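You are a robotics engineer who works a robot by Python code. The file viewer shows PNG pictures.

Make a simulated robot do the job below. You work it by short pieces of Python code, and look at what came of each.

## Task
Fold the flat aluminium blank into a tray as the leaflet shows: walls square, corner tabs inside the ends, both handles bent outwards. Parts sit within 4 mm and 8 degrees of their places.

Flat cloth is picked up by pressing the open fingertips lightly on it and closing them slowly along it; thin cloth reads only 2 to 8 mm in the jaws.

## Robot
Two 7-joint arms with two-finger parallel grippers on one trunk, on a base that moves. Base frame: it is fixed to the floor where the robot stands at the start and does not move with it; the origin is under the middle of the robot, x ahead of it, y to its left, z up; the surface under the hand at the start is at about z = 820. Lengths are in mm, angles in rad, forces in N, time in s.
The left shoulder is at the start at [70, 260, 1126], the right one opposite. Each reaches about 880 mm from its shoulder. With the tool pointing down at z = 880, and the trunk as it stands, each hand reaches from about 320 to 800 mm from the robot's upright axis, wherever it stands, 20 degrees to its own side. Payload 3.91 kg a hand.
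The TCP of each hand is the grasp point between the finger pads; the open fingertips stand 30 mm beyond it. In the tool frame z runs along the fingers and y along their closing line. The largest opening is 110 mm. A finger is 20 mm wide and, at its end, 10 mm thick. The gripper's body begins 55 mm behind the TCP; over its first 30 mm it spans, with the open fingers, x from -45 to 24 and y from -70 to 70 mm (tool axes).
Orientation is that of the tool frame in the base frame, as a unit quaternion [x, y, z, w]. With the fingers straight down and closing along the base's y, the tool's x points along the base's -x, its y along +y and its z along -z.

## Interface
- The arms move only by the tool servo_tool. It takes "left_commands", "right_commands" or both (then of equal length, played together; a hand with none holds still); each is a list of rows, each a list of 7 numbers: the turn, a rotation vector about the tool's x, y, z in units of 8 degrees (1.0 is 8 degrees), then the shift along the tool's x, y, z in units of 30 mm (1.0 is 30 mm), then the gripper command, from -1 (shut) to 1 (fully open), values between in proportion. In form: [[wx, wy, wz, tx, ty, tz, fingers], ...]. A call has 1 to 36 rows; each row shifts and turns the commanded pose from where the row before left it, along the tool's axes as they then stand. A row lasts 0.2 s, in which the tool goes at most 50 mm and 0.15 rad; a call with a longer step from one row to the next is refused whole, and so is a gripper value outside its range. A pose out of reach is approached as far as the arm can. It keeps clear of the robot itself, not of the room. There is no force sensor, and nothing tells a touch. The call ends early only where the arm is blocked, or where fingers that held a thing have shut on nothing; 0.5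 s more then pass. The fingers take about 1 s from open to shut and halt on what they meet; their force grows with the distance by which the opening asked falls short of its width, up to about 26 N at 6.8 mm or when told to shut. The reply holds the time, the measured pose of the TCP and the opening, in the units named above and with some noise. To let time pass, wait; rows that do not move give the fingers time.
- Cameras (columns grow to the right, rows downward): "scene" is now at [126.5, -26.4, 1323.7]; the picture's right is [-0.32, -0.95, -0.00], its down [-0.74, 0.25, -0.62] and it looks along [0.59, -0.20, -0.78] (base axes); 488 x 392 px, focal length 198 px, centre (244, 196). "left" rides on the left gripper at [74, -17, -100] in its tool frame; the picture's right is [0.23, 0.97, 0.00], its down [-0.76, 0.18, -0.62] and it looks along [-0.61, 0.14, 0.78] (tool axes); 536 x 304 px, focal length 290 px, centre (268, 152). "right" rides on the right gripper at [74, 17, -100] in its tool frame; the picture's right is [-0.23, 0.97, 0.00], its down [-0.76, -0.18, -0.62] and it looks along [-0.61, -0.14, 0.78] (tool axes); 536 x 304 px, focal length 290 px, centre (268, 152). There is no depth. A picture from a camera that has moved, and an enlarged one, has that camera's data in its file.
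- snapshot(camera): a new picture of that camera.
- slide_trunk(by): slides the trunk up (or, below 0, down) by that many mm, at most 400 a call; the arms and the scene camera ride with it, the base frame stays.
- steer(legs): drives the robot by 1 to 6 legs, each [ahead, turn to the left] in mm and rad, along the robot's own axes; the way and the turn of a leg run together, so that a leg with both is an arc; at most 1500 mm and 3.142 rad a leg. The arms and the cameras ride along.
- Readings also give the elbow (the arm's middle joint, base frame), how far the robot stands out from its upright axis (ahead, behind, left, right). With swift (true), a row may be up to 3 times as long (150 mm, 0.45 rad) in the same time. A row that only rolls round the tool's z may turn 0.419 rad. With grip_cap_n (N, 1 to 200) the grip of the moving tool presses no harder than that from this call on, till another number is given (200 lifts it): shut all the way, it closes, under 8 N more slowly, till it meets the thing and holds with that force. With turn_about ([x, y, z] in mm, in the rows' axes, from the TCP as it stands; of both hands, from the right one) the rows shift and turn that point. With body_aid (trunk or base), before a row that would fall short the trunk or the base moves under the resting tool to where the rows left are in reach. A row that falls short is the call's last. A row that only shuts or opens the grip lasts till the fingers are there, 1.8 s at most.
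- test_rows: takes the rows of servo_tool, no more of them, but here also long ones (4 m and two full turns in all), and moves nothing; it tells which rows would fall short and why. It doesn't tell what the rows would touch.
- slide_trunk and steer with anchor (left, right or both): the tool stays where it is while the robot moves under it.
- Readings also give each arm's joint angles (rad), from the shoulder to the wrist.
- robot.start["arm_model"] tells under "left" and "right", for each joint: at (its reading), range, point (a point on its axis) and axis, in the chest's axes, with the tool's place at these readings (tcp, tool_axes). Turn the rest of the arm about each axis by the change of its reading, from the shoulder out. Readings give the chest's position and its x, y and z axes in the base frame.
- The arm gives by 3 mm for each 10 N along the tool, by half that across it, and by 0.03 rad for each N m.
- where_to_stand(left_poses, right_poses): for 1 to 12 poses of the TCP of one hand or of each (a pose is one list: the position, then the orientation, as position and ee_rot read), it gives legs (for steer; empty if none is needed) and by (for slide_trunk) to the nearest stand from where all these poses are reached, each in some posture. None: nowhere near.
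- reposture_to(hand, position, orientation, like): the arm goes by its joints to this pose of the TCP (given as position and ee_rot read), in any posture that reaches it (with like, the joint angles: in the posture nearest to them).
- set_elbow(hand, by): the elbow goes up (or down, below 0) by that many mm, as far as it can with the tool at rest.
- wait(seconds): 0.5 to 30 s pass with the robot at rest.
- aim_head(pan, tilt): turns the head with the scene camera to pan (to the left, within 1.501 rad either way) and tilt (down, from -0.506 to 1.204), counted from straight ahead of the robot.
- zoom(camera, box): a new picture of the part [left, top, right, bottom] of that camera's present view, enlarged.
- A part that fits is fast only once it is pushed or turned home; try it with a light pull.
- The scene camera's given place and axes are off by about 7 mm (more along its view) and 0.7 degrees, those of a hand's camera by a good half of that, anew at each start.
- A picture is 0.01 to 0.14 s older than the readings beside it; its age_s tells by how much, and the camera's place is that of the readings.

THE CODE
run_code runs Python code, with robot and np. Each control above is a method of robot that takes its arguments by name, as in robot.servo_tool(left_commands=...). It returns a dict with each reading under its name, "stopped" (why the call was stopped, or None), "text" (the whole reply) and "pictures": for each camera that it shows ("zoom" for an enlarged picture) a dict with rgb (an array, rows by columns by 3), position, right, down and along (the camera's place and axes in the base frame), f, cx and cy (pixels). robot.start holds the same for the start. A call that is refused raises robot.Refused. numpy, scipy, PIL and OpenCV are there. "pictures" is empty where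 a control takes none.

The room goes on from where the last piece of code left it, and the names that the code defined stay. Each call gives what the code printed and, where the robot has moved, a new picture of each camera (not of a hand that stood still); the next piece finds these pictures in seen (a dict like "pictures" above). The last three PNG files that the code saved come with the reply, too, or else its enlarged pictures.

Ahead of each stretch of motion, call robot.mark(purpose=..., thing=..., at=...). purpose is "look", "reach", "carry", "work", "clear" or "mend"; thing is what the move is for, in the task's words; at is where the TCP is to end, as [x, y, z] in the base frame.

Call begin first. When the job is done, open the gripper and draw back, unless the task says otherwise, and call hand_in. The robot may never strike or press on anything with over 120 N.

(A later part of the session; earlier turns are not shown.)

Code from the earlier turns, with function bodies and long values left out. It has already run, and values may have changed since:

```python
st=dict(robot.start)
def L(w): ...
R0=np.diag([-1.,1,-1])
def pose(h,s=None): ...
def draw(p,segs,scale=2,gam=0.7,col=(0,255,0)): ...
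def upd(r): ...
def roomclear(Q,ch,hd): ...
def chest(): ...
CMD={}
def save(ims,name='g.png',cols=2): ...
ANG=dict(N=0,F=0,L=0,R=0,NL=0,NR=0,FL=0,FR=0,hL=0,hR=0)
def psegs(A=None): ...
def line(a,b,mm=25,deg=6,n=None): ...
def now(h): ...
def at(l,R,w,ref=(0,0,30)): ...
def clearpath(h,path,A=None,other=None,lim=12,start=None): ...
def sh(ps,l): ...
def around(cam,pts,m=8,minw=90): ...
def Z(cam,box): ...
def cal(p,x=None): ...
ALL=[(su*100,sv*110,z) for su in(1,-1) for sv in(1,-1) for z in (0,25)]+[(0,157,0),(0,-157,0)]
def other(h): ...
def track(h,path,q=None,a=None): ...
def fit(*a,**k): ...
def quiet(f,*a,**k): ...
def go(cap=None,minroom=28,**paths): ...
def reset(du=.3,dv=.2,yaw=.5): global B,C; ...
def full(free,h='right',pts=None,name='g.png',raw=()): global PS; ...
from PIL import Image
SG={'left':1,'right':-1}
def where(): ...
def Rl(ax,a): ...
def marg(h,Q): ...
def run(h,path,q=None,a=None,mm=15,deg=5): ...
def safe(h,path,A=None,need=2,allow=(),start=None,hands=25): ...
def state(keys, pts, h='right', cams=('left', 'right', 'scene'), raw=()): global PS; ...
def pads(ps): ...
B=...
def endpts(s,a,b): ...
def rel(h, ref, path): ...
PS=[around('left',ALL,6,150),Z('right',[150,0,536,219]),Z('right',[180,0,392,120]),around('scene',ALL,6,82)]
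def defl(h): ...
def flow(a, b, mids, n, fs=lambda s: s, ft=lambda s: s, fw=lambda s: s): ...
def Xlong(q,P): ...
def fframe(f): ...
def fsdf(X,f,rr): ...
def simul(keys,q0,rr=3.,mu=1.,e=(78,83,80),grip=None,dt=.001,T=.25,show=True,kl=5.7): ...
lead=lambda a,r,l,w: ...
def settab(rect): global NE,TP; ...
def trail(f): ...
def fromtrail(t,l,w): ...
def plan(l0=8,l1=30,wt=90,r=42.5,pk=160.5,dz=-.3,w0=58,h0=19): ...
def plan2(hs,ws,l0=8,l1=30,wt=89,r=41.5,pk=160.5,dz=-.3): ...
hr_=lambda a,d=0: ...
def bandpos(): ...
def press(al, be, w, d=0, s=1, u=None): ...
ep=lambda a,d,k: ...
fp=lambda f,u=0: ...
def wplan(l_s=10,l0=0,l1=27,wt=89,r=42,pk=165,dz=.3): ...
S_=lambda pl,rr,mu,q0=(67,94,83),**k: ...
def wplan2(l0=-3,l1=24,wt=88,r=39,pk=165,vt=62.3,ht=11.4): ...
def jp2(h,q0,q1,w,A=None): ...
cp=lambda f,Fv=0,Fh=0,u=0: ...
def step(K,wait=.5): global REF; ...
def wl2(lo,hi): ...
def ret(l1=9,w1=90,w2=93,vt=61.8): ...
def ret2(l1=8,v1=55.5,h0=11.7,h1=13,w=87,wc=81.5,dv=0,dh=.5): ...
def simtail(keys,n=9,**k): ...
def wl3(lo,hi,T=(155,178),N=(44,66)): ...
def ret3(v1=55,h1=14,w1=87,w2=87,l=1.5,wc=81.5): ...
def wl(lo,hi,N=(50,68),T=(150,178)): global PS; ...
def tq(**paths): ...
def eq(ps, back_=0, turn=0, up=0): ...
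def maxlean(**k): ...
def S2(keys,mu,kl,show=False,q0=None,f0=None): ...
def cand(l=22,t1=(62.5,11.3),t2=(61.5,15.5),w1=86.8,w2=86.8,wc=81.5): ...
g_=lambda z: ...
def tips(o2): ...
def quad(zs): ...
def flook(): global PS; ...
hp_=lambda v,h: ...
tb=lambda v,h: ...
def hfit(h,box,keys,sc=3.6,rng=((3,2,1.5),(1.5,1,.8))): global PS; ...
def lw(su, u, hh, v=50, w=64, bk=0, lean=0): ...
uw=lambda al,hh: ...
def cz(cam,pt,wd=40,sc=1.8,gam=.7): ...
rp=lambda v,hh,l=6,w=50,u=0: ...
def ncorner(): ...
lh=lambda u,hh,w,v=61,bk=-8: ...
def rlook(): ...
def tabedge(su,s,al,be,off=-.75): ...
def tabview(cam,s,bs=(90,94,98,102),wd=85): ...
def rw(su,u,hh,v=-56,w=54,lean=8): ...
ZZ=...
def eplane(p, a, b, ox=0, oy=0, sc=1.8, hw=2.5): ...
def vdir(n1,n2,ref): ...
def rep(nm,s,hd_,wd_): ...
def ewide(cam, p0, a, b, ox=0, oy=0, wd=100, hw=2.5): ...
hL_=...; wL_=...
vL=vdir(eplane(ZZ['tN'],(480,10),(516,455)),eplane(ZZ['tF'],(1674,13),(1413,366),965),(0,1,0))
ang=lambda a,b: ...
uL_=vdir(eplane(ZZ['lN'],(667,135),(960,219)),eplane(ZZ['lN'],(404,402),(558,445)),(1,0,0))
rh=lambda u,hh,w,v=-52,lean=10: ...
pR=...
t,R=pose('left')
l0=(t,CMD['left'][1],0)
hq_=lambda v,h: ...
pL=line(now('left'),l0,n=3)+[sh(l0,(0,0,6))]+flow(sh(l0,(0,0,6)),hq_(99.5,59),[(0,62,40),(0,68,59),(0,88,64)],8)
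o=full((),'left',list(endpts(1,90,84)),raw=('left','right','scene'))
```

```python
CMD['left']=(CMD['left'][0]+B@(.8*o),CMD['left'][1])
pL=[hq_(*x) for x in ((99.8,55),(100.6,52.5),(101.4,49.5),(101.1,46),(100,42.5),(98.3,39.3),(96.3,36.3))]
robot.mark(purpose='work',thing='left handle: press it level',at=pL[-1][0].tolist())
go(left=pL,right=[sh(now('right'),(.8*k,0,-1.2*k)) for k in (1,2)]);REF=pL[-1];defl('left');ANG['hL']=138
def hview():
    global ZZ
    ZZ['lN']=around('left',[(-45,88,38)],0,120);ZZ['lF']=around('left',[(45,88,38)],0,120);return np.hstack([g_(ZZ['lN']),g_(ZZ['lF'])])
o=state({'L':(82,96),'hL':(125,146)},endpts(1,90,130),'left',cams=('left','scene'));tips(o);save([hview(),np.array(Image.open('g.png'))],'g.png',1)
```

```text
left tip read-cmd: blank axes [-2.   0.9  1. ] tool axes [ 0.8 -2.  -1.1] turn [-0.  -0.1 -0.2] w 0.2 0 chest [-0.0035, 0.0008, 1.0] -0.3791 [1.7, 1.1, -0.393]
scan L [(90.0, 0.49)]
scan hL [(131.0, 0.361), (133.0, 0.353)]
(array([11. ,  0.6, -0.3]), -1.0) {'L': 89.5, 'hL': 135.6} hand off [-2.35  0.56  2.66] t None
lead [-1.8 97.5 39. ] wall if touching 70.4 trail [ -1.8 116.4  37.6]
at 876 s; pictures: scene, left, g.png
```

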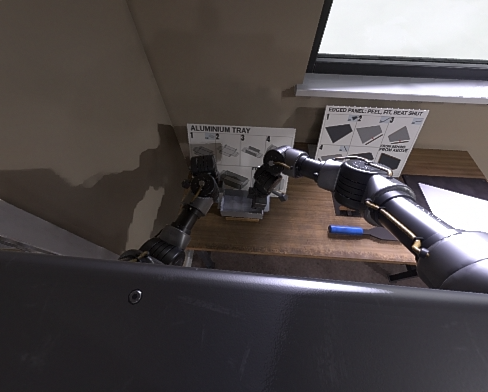

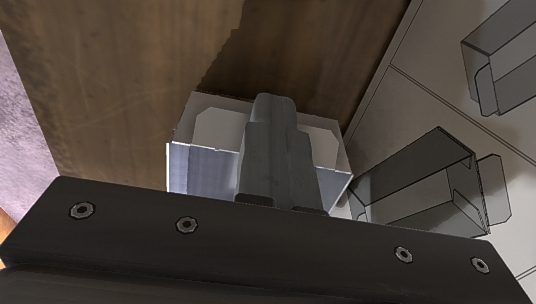

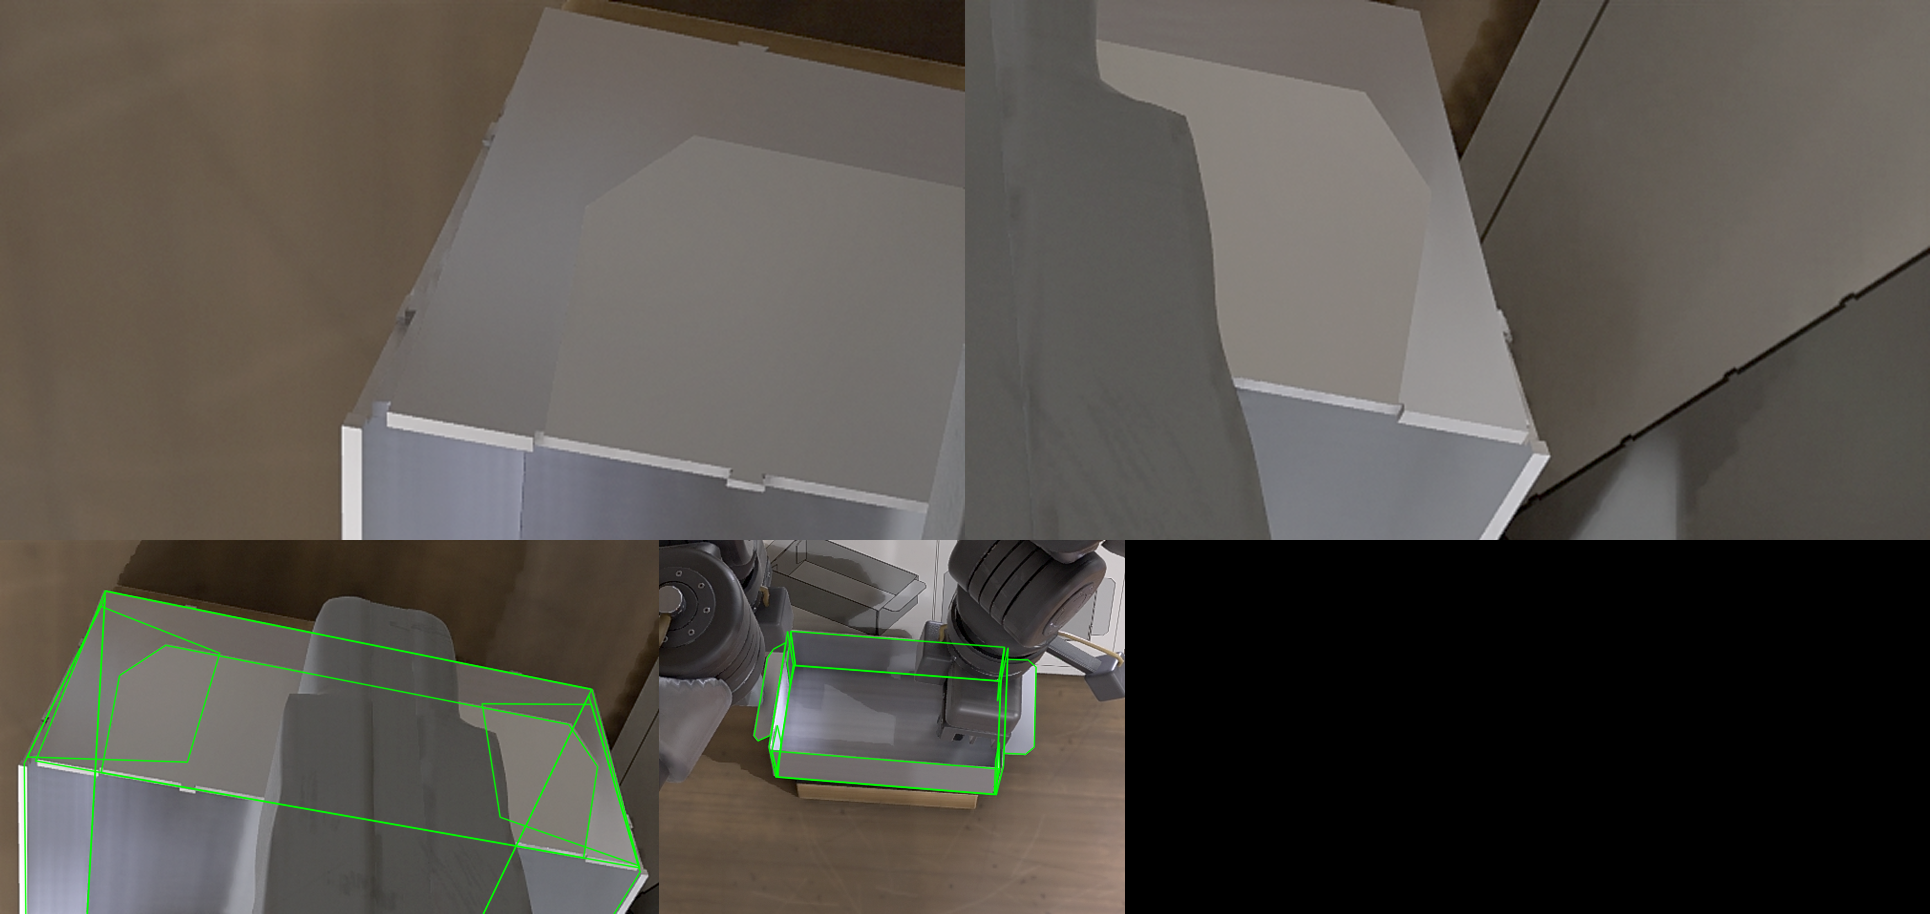

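```python
def hm(hn,hf,wn,wf,tn=None,tf=None):
    h_=vdir(eplane(ZZ['lN'],*hn),eplane(ZZ['lF'],*hf,965),(0,1,0));w_=vdir(eplane(ZZ['lN'],*wn),eplane(ZZ['lF'],*wf,965),(0,0,1));rep('left',1,h_,w_)
hm(((586,206),(544,432)),((1431,190),(1398,403)),((546,8),(388,413)),((1419,11),(1527,431)))
pL=[hq_(*x) for x in ((95.3,34.3),(94.5,32.3),(94,30.3))]
go(left=rel('left',REF,pL));REF=pL[-1];defl('left');save([hview()],'g.png',1)
```

```text
left handle slope -45.1 wall 90.3 fold 135.3 [-0.    0.71 -0.71] [ 0.01 -0.01  1.  ]
left tip read-cmd: blank axes [-1.2  2.6  5.9] tool axes [ 2.1 -1.2 -6.1] turn [-0.7  0.2 -0.5] w 0.2 0 chest [-0.0042, 0.0017, 1.0] -0.3787 [1.7, 1.1, -0.393]
at 876 s; pictures: scene, g.png
```

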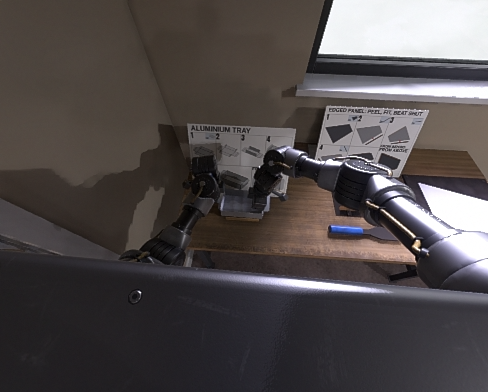

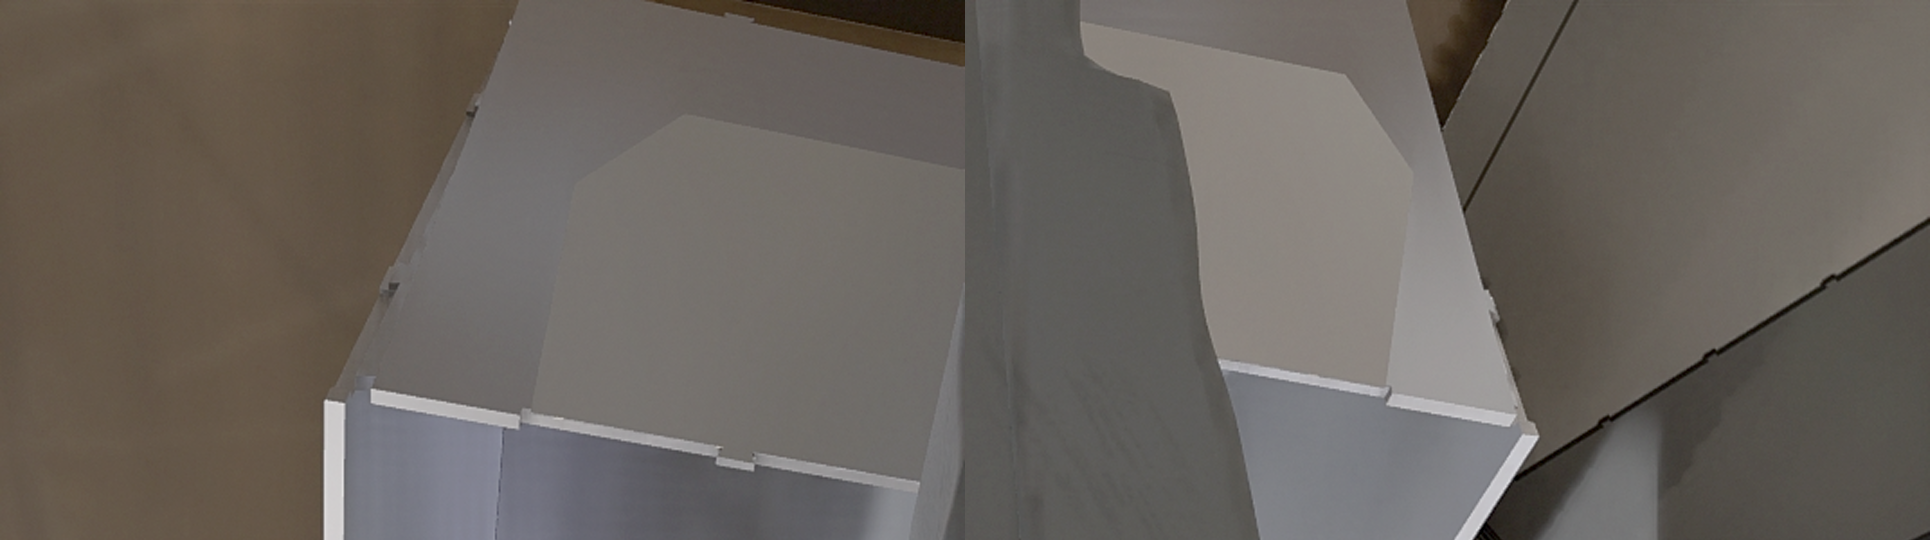

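```python
hm(((575,184),(530,410)),((1414,171),(1385,386)),((518,3),(372,391)),((1407,2),(1517,415)))
```

```text
left handle slope -48.3 wall 90.5 fold 138.7 [ 0.    0.67 -0.75] [ 0.   -0.01  1.  ]
at 876 s; pictures: none, as the robot has not moved
```

```python
upd(robot.wait(seconds=3))
pL=[hq_(*x) for x in ((95,33.5),(96.6,36.5),(98.9,39.6),(101,43),(102.6,46.2),(103.3,48.8),(103.4,51.3),(103.2,54.5),(102.5,60))]
go(left=rel('left',REF,pL));REF=pL[-1];upd(robot.wait(seconds=2));ANG.update(hL=84,L=89)
def hview(h=45):
    global ZZ
    ZZ['lN']=around('left',[(-45,80,h)],0,140);ZZ['lF']=around('left',[(45,80,h)],0,140);return np.hstack([g_(ZZ['lN']),g_(ZZ['lF'])])
save([hview()],'g.png',1)
```

```text
at 884 s; pictures: scene, left, g.png
```

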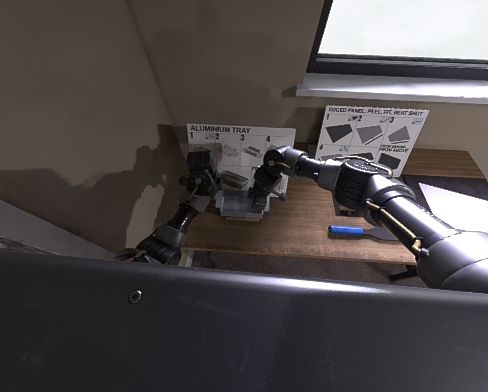

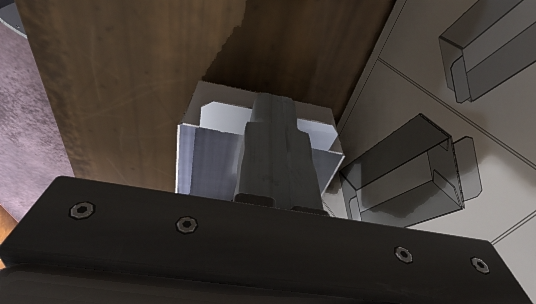

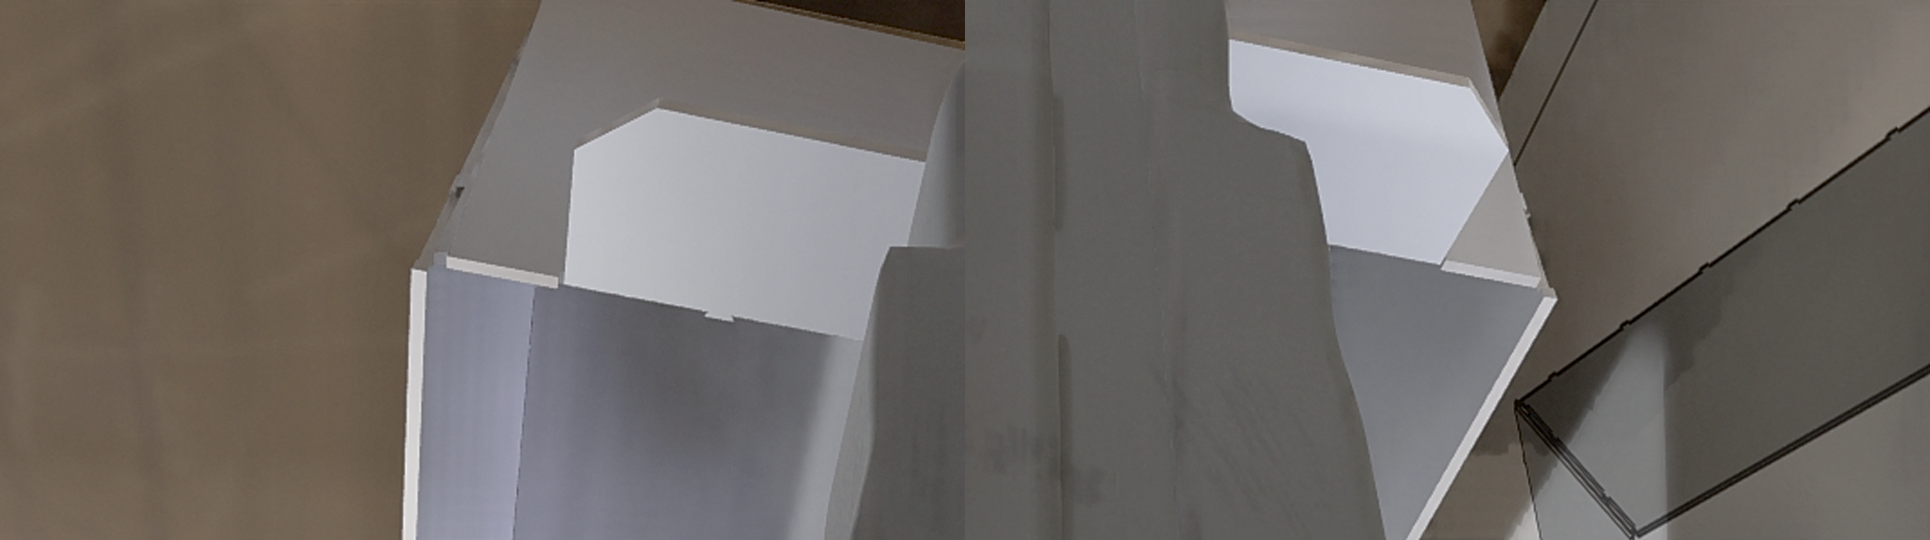

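```python
def hm2(hn,hf,wn,wf,tn,tf,wd=90):
    e=lambda k,ab,ox=0,w=wd:ewide('left',ZZ[k],*ab,ox,wd=w)
    h_=vdir(e('lN',hn),e('lF',hf,965),(0,1,0));w_=vdir(e('lN',wn),e('lF',wf,965),(0,0,1));v_=vdir(e('lN',tn),e('lF',tf,965),(0,1,0))
    print('fold %.2f wall %.2f slope %.2f'%(ang(h_,w_),ang(v_,w_),ang(v_,h_)),h_.round(3),w_.round(3),v_.round(3))
for wd in (84,90,96): hm2(((575,150),(565,284)),((1508,149),(1444,263)),((539,3),(447,257)),((1471,2),(1501,118)),((412,270),(403,535)),((1557,300),(1421,537)),wd)
```

```text
fold 83.52 wall 90.31 slope 6.79 [0.   0.99 0.12] [ 0.   -0.01  1.  ] [ 0.  1. -0.]
fold 83.54 wall 90.39 slope 6.85 [0.   0.99 0.12] [ 0.   -0.01  1.  ] [ 0.  1. -0.]
fold 83.55 wall 90.32 slope 6.77 [0.   0.99 0.12] [ 0.   -0.01  1.  ] [0. 1. 0.]
at 884 s; pictures: 2751_zoom.png, 2753_zoom.png, 2755_zoom.png
```

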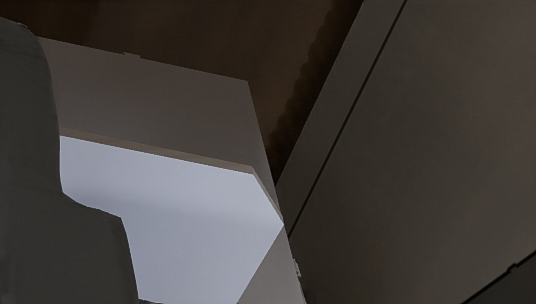

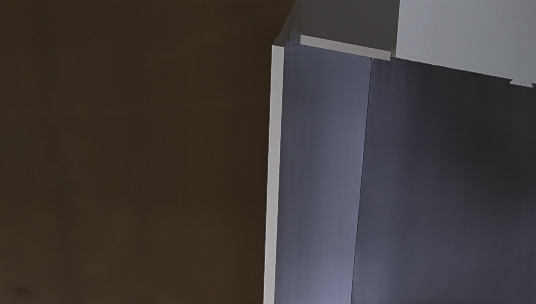

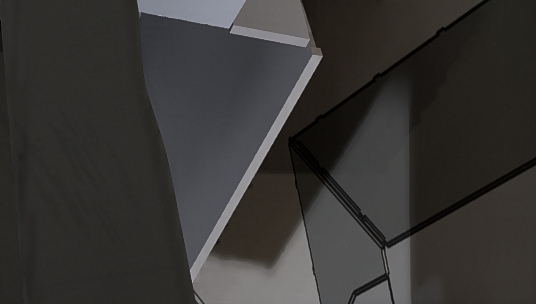

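```python
ANG.update(hL=83.5,L=90.3)
lo=lambda p,bk,lean,w:at(p,B@Rl('y',-bk)@Rl('x',-lean)@Rl('z',-90*SG['left'])@R0,w)
for p,bk,lean in (((-30,150,150),30,4),((-20,140,160),30,8),((-20,140,160),36,12),((-10,150,170),36,14),((-30,130,165),36,12)):
    pL=line(now('left'),lo(p,bk,lean,110),n=8);Q=quiet(track,'left',pL);print(p,bk,lean,run('left',pL),Q[:,1].min().round(2),clearpath('left',pL,None,other('left'),lim=40).get('tip+1:leaf'),tq(left=pL)[:60])
t,R=pose('right');r0=(t,CMD['right'][1],0);rm=rh(0,72,60,-48,12);re_=rh(-25,165,110,-110,25)
pR=line(now('right'),r0,n=3)+[sh(r0,(0,0,7))]+line(sh(r0,(0,0,7)),rm,n=4)+line(rm,re_,n=5)
print(run('right',pR),clearpath('right',pR[4:],None,other('right'),start=pR[3],lim=20),tq(right=pR))
```

```text
(-30, 150, 150) 30 4 (0.15, -30.0, array([ 0.11,  0.27, -0.57,  2.17,  0.56, -1.65, -1.5 ])) 0.0 None every row is in reach
(-20, 140, 160) 30 8 (0.15, 14.0, array([ 0.09,  0.12, -0.43,  2.16,  0.59, -1.67, -1.72])) -0.01 None every row is in reach
(-20, 140, 160) 36 12 (0.16, 53.0, array([-0.02, -0.18, -0.14,  2.18,  0.62, -1.54, -2.19])) -0.18 None every row is in reach
(-10, 150, 170) 36 14 (0.15, 61.0, array([ 0.04, -0.25, -0.02,  2.18,  0.64, -1.61, -2.33])) -0.25 None every row is in reach
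(-30, 130, 165) 36 12 (0.15, 46.0, array([-0.03, -0.08, -0.26,  2.22,  0.63, -1.55, -2.04])) -0.08 None every row is in reach
(0.21, 200, array([ 1.09,  0.49, -1.31,  1.75, -1.26, -0.23,  1.1 ])) {'tip+1:base': 14.3, 'tip-1:base': 14.3, 'tip-1:F': 17.5} every row is in reach
at 884 s; pictures: scene
```

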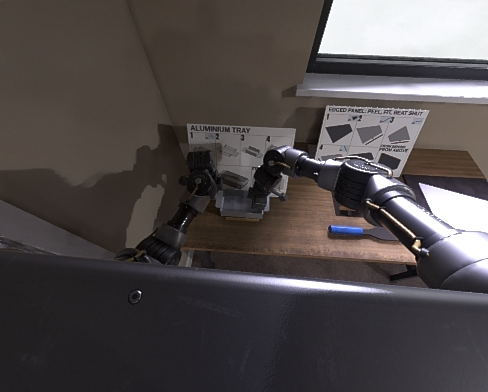

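```python
res=[];ch,hd=chest()
for p in ((-10,125,160),(0,135,160),(10,140,165),(-20,115,165)):
    for bk in (20,24,28):
        for lean in (10,13,16,19):
            pL=line(now('left'),lo(p,bk,lean,110),n=4);Q=quiet(track,'left',pL);rc=roomclear(Q,ch,hd).min()
            res.append((min(rc/70,(Q[:,1].min()+.15)/.09,marg('left',Q).min()/.1),p,bk,lean,rc.round(),Q[-1].round(2)))
res.sort(key=lambda x:-x[0])
for r_ in res[:6]: print(r_)
_,p,bk,lean=res[0][:4];pL=line(now('left'),lo(p,bk,lean,110),n=8);print(clearpath('left',pL,None,other('left'),lim=60),tq(left=pL))
```

```text
(np.float64(1.008461853823593), (10, 140, 165), 20, 13, np.float64(71.0), array([ 0.23, -0.03, -0.22,  1.99,  0.58, -1.89, -1.91]))
(np.float64(1.0066140519061613), (-20, 115, 165), 20, 16, np.float64(70.0), array([ 0.16, -0.05, -0.26,  2.08,  0.6 , -1.89, -1.9 ]))
(np.float64(0.9845365259734454), (10, 140, 165), 24, 13, np.float64(69.0), array([ 0.19, -0.05, -0.2 ,  2.03,  0.59, -1.81, -1.96]))
(np.float64(0.9571959961846602), (0, 135, 160), 20, 13, np.float64(67.0), array([ 0.2 , -0.02, -0.24,  2.02,  0.59, -1.87, -1.9 ]))
(np.float64(0.9373515695541572), (0, 135, 160), 24, 13, np.float64(66.0), array([ 0.16, -0.04, -0.23,  2.05,  0.59, -1.8 , -1.94]))
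(np.float64(0.9337266925077308), (-20, 115, 165), 24, 16, np.float64(70.0), array([ 0.12, -0.07, -0.25,  2.11,  0.61, -1.82, -1.94]))
{'tip+1:NL': 44.6, 'tip+1:F': 45.6, 'tip+1:FL': 34.8, 'tip+1:L': 25.2, 'tip+1:hL': 13.1, 'fin+1:FL': 58.1, 'fin+1:L': 48.9, 'fin+1:hL': 41.1, 'tip-1:N': 47.0, 'tip-1:NL': 34.8, 'tip-1:F': 59.8, 'tip-1:FL': 43.5, 'tip-1:L': 24.9, 'tip-1:hL': 12.7, 'fin-1:NL': 57.2, 'fin-1:L': 48.5, 'fin-1:hL': 40.6} every row is in reach
at 884 s; pictures: scene
```

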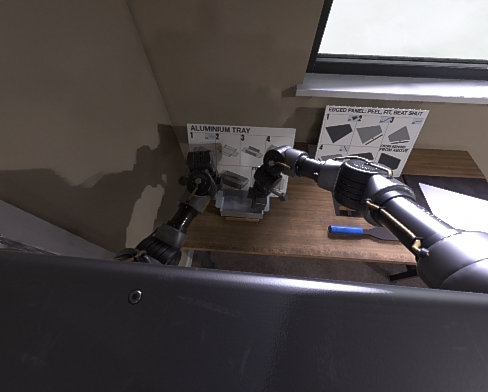

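```python
o=quiet(full,(),'left',list(endpts(1,90,84)));ve=PS[2]['ve']
p=around('scene',[(0,80,35)],0,44);p['ve']=ve
save([np.hstack([draw(p,[],2,gam=.7),draw(cal(p),[tabedge(su,1,ANG['NF'[su>0]],b) for su in (1,-1) for b in (90,100)],2,gam=.7)])],'g.png',1)
```

```text
at 884 s; pictures: g.png
```

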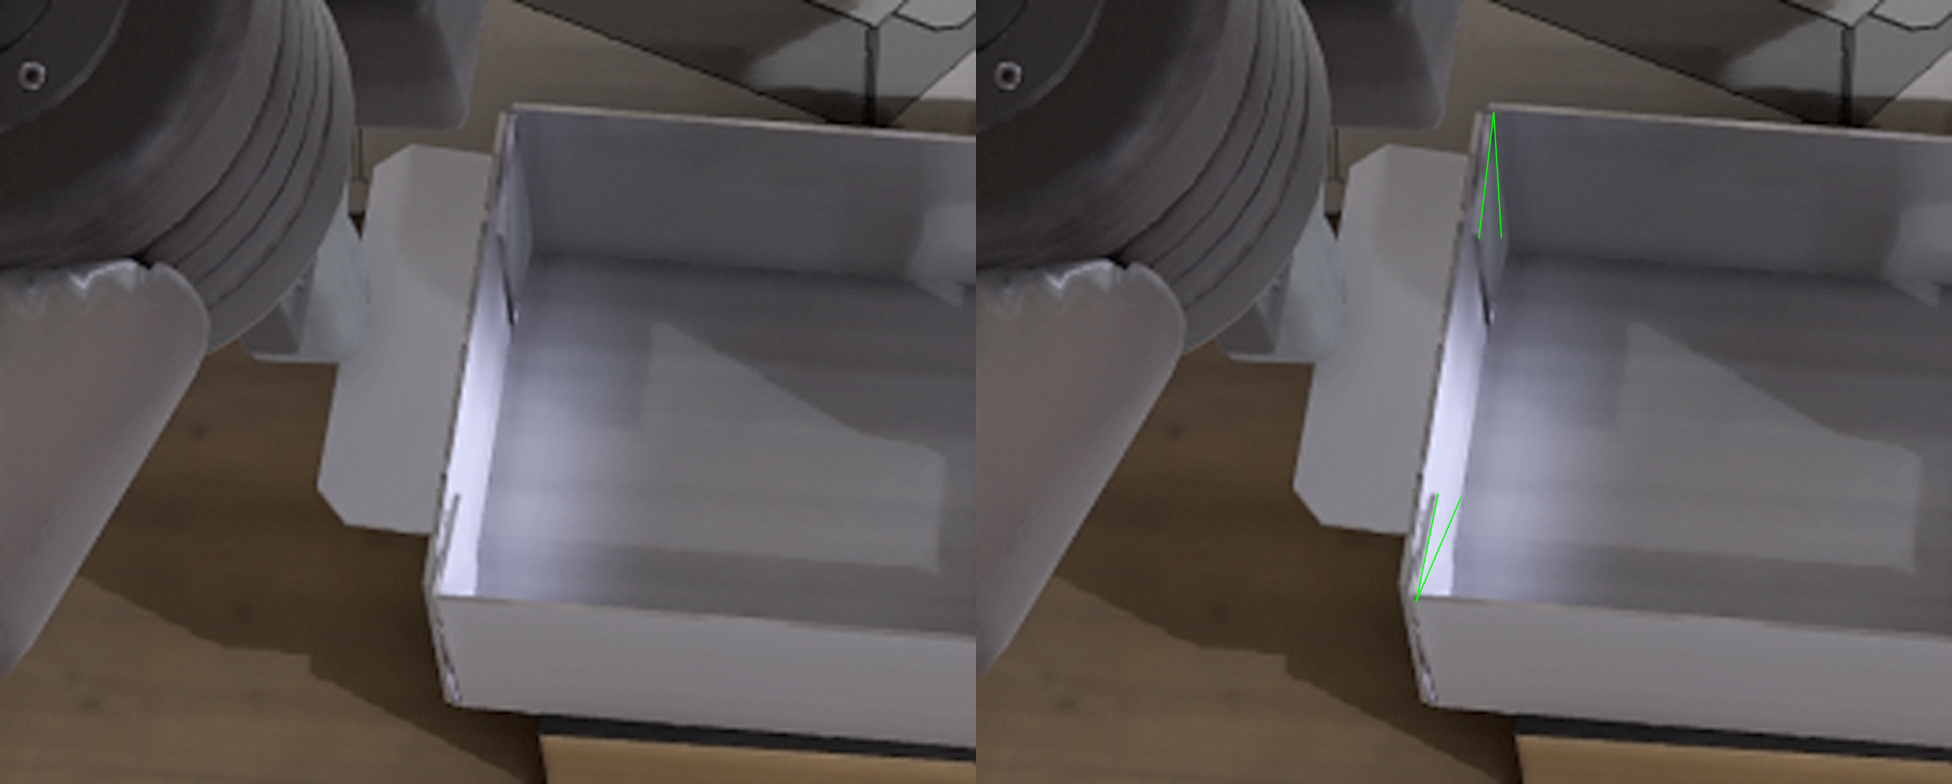

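```python
print(where());pL=line(now('left'),lo((5,138,165),21,13.5,110),n=8);print(run('left',pL))
pR=[sh(now('right'),(-2.2*k,-.15*k,.4*k)) for k in range(1,7)]
robot.mark(purpose='mend',thing='tray: slide it back to the middle of its block',at=pR[-1][0].tolist())
go(left=pL,right=pR);defl('right');print(st['left_joint angles'])
def place(du):
    global PS
    reset(du,0,-1);PS=[around('scene',ALL,6,82),Z('left',[150,20,400,162])];PS[0]['sig']=.5
    quiet(fit,PS,(),rng_mm=(7,5,3,2));quiet(fit,PS,(),rng_mm=(2,1.5,1));print(where());save([np.hstack([draw(cal(PS[0]),psegs(),1.8)[:540],draw(cal(PS[1]),psegs(),1.8)[:540]])],'g.png',1)
place(1)
```

```text
(array([10.9,  1.1, -0.3]), -0.9)
(0.13, 70.0, array([ 0.21, -0.03, -0.21,  2.02,  0.59, -1.87, -1.93]))
right tip read-cmd: blank axes [10.8  1.4  6.7] tool axes [ -2.6 -10.8  -6.3] turn [ 1.  -0.1 -0.1] w 0.0 0 chest [-0.0007, 0.0002, 1.0] -0.3791 [1.7, 1.1, -0.393]
[0.197, -0.037, -0.209, 2.028, 0.555, -1.873, -1.895]
(array([10.9,  2.1, -0.3]), -1.1)
at 887 s; pictures: scene, right, left, g.png
```

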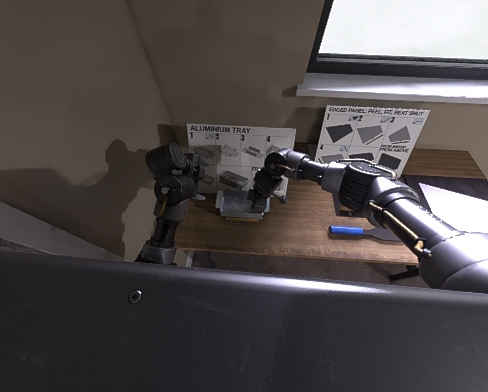

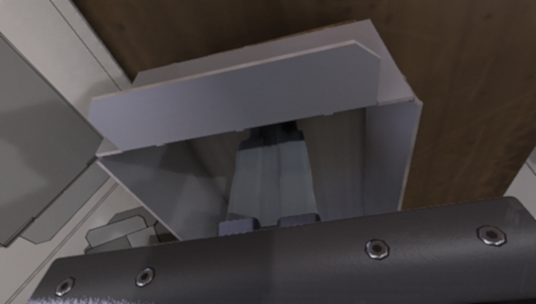

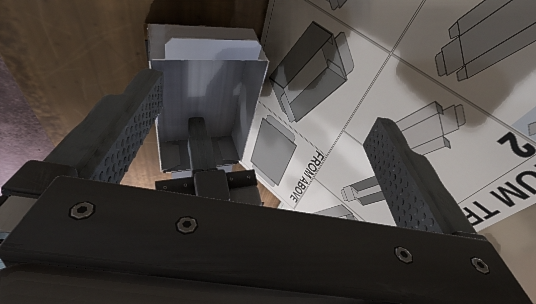

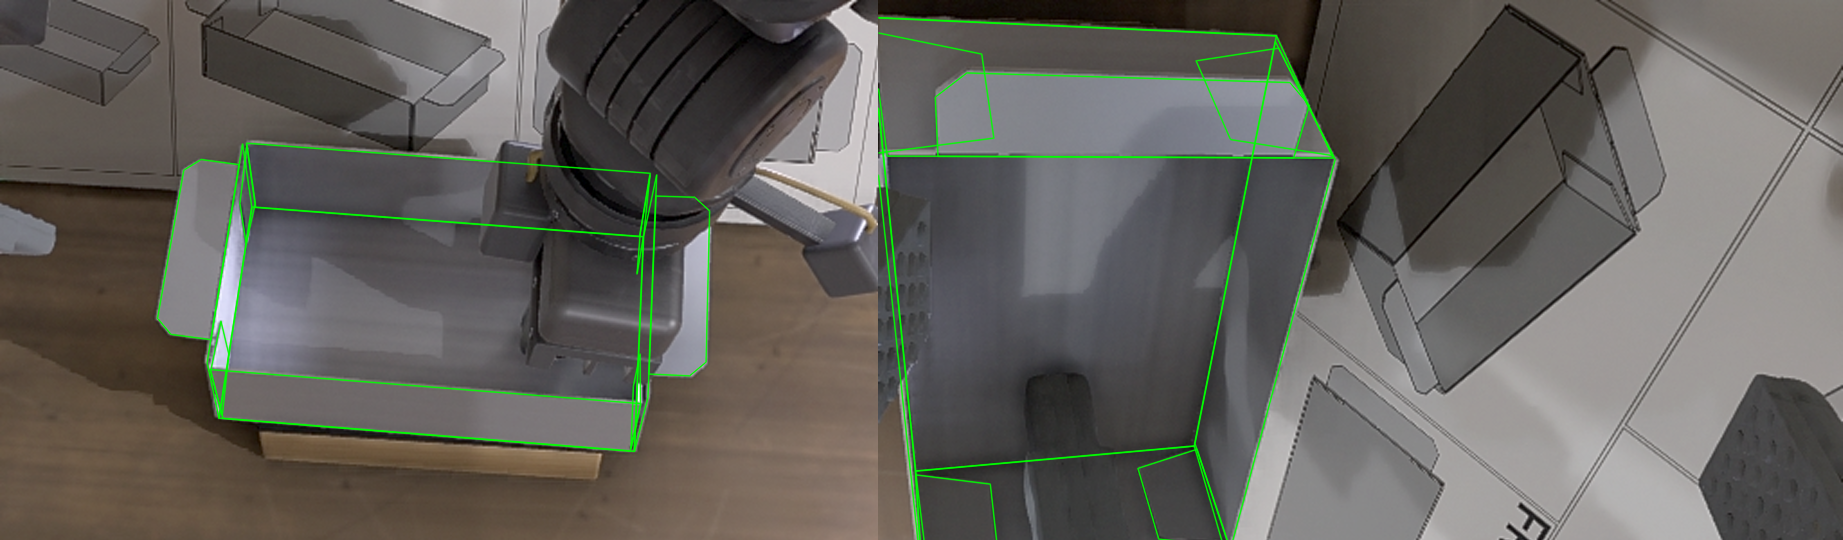

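```python
t,R=pose('right'); r0=(t,CMD['right'][1],0)
rm=rh(0,72,60,-48,12); re_=rh(-25,165,110,-110,25)
pR=line(now('right'),r0,n=3)+[sh(r0,(0,0,7))]+line(sh(r0,(0,0,7)),rm,n=4)+line(rm,re_,n=5)
for p in pR: print(np.round(L(p[0]),1),p[2])
print(tq(right=pR))
```

```text
[ -9.6 -53.2  27.4] 0.0
[ -6.2 -52.7  29.6] 0.0
[ -2.8 -52.2  31.8] 0.0
[ -2.8 -52.2  38.8] 0
[ -2.1 -52.7  54.4] 15.0
[ -1.4 -53.2  70.1] 30.0
[ -0.7 -53.7  85.7] 45.0
[  0.  -54.2 101.3] 60.0
[ -5.  -67.9 119.5] 70.0
[-10.  -81.6 137.7] 80.0
[-15.  -95.3 155.9] 90.0
[ -20. -109.  174.] 100.0
[ -25.  -122.7  192.2] 110.0
every row is in reach
at 887 s; pictures: scene
```

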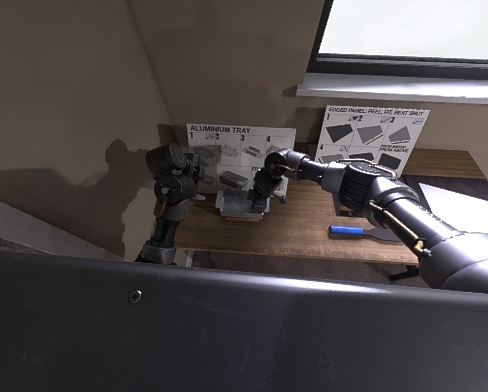

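```python
robot.mark(purpose='clear',thing='tray',at=[float(x) for x in re_[0]])
go(right=pR)
print(where('right'),where('left'))
```

```text
Traceback (most recent call last):
  File "code371", line 3, in <module>
    print(where('right'),where('left'))
          ~~~~~^^^^^^^^^
TypeError: where() takes 0 positional arguments but 1 was given
at 891 s; pictures: scene, right
```

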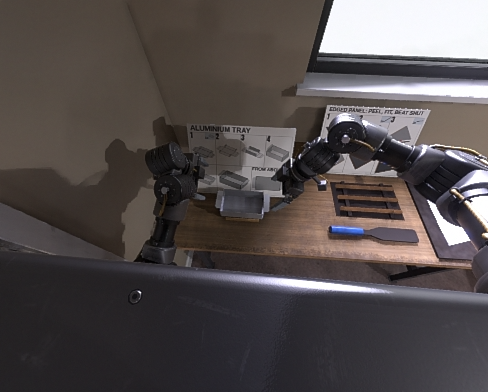

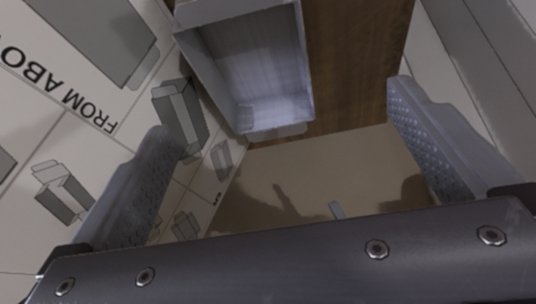

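```python
where()
from PIL import Image
z=robot.zoom(camera='scene',box=[200,172,288,238])['pictures']['zoom']
Image.fromarray(z['rgb']).resize((1056,792),Image.LANCZOS).save('fin1.png')
z2=robot.zoom(camera='scene',box=[170,110,330,240])['pictures']['zoom']
Image.fromarray(z2['rgb']).resize((960,780),Image.LANCZOS).save('fin2.png')
z3=robot.snapshot(camera='left')['pictures']['left']
z4=robot.zoom(camera='right',box=[130,0,394,150])['pictures']['zoom']
a=Image.fromarray(z3['rgb']).resize((1072,608),Image.LANCZOS);b=Image.fromarray(z4['rgb']).resize((1072,608),Image.LANCZOS)
im=Image.new('RGB',(1072,1216));im.paste(a,(0,0));im.paste(b,(0,608));im.save('fin3.png')
```

```text
at 891 s; pictures: fin1.png, fin2.png, fin3.png
```

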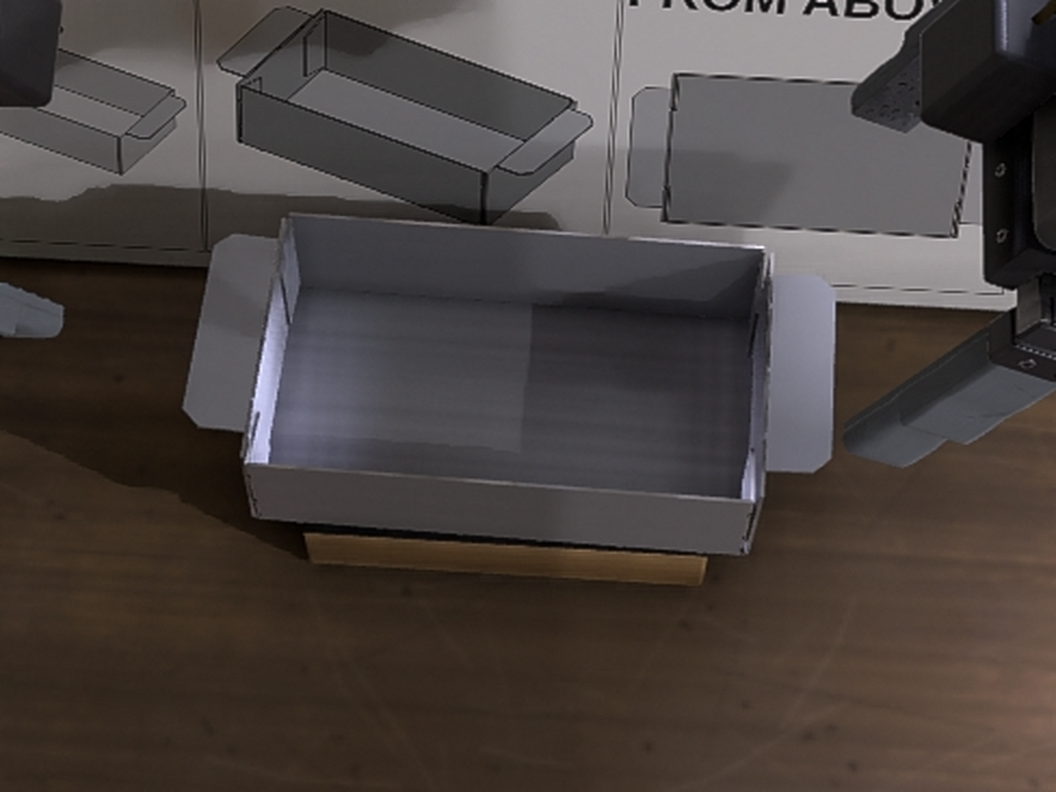

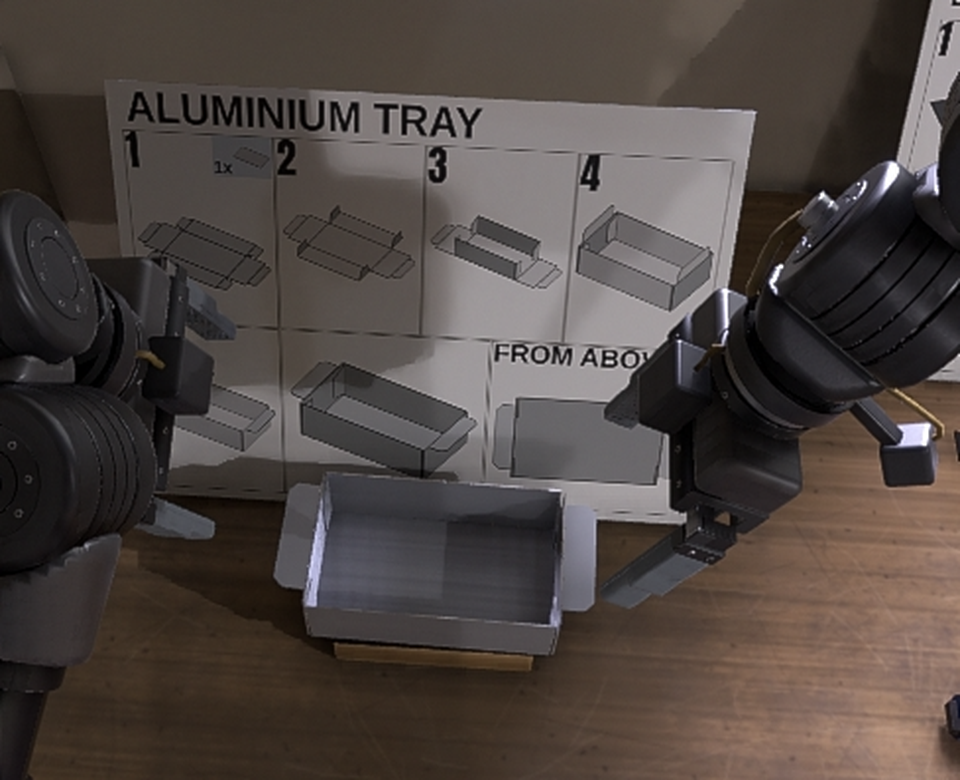

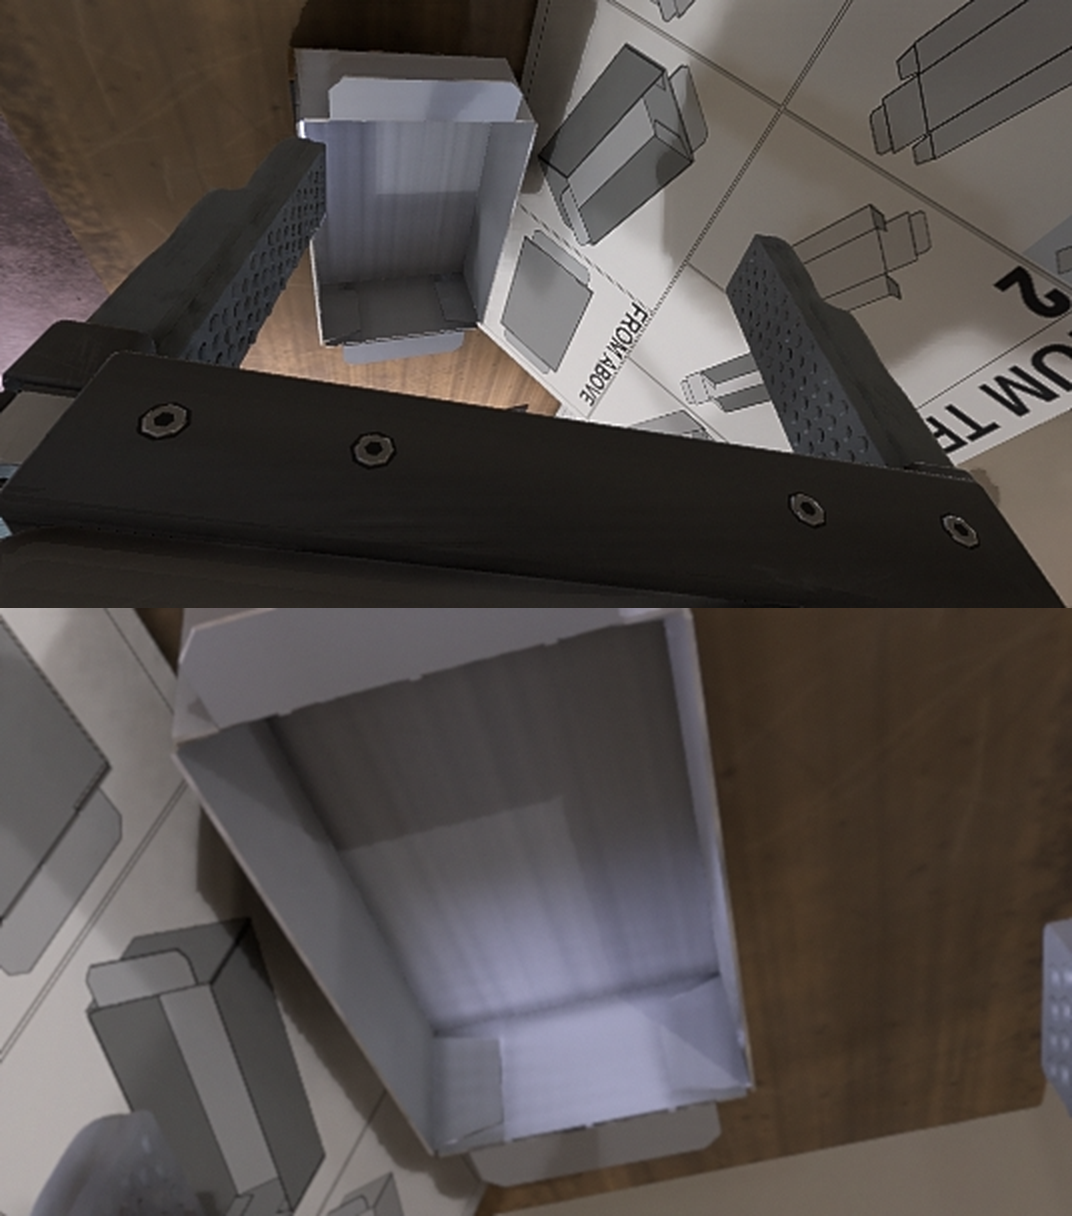

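```python
place(11)
for h in ('left','right'):
    t,R=pose(h); print(h,np.round(L(t+30*R[:,2]),1), [ (k,st[k]) for k in st if k.startswith(h) and ('open' in k or 'grip' in k)])
```

```text
(array([10.4,  1.7, -0.3]), -1.1)
left [  5.8 136.6 163.1] [('left_gripper_width', 109.9)]
right [ -24.3 -107.2  163.2] [('right_gripper_width', 110.0)]
at 891 s; pictures: g.png
```

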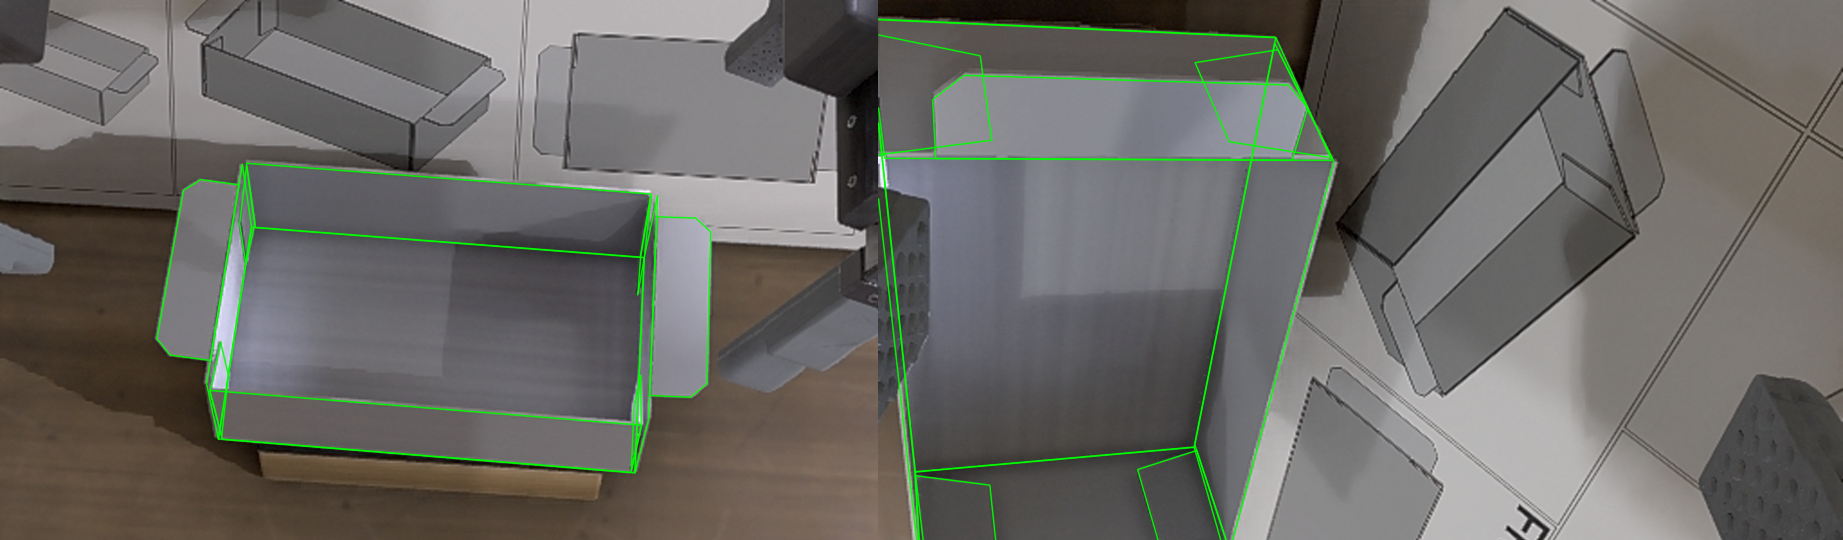

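Request:
hand_in()

```text
Handed in.
```

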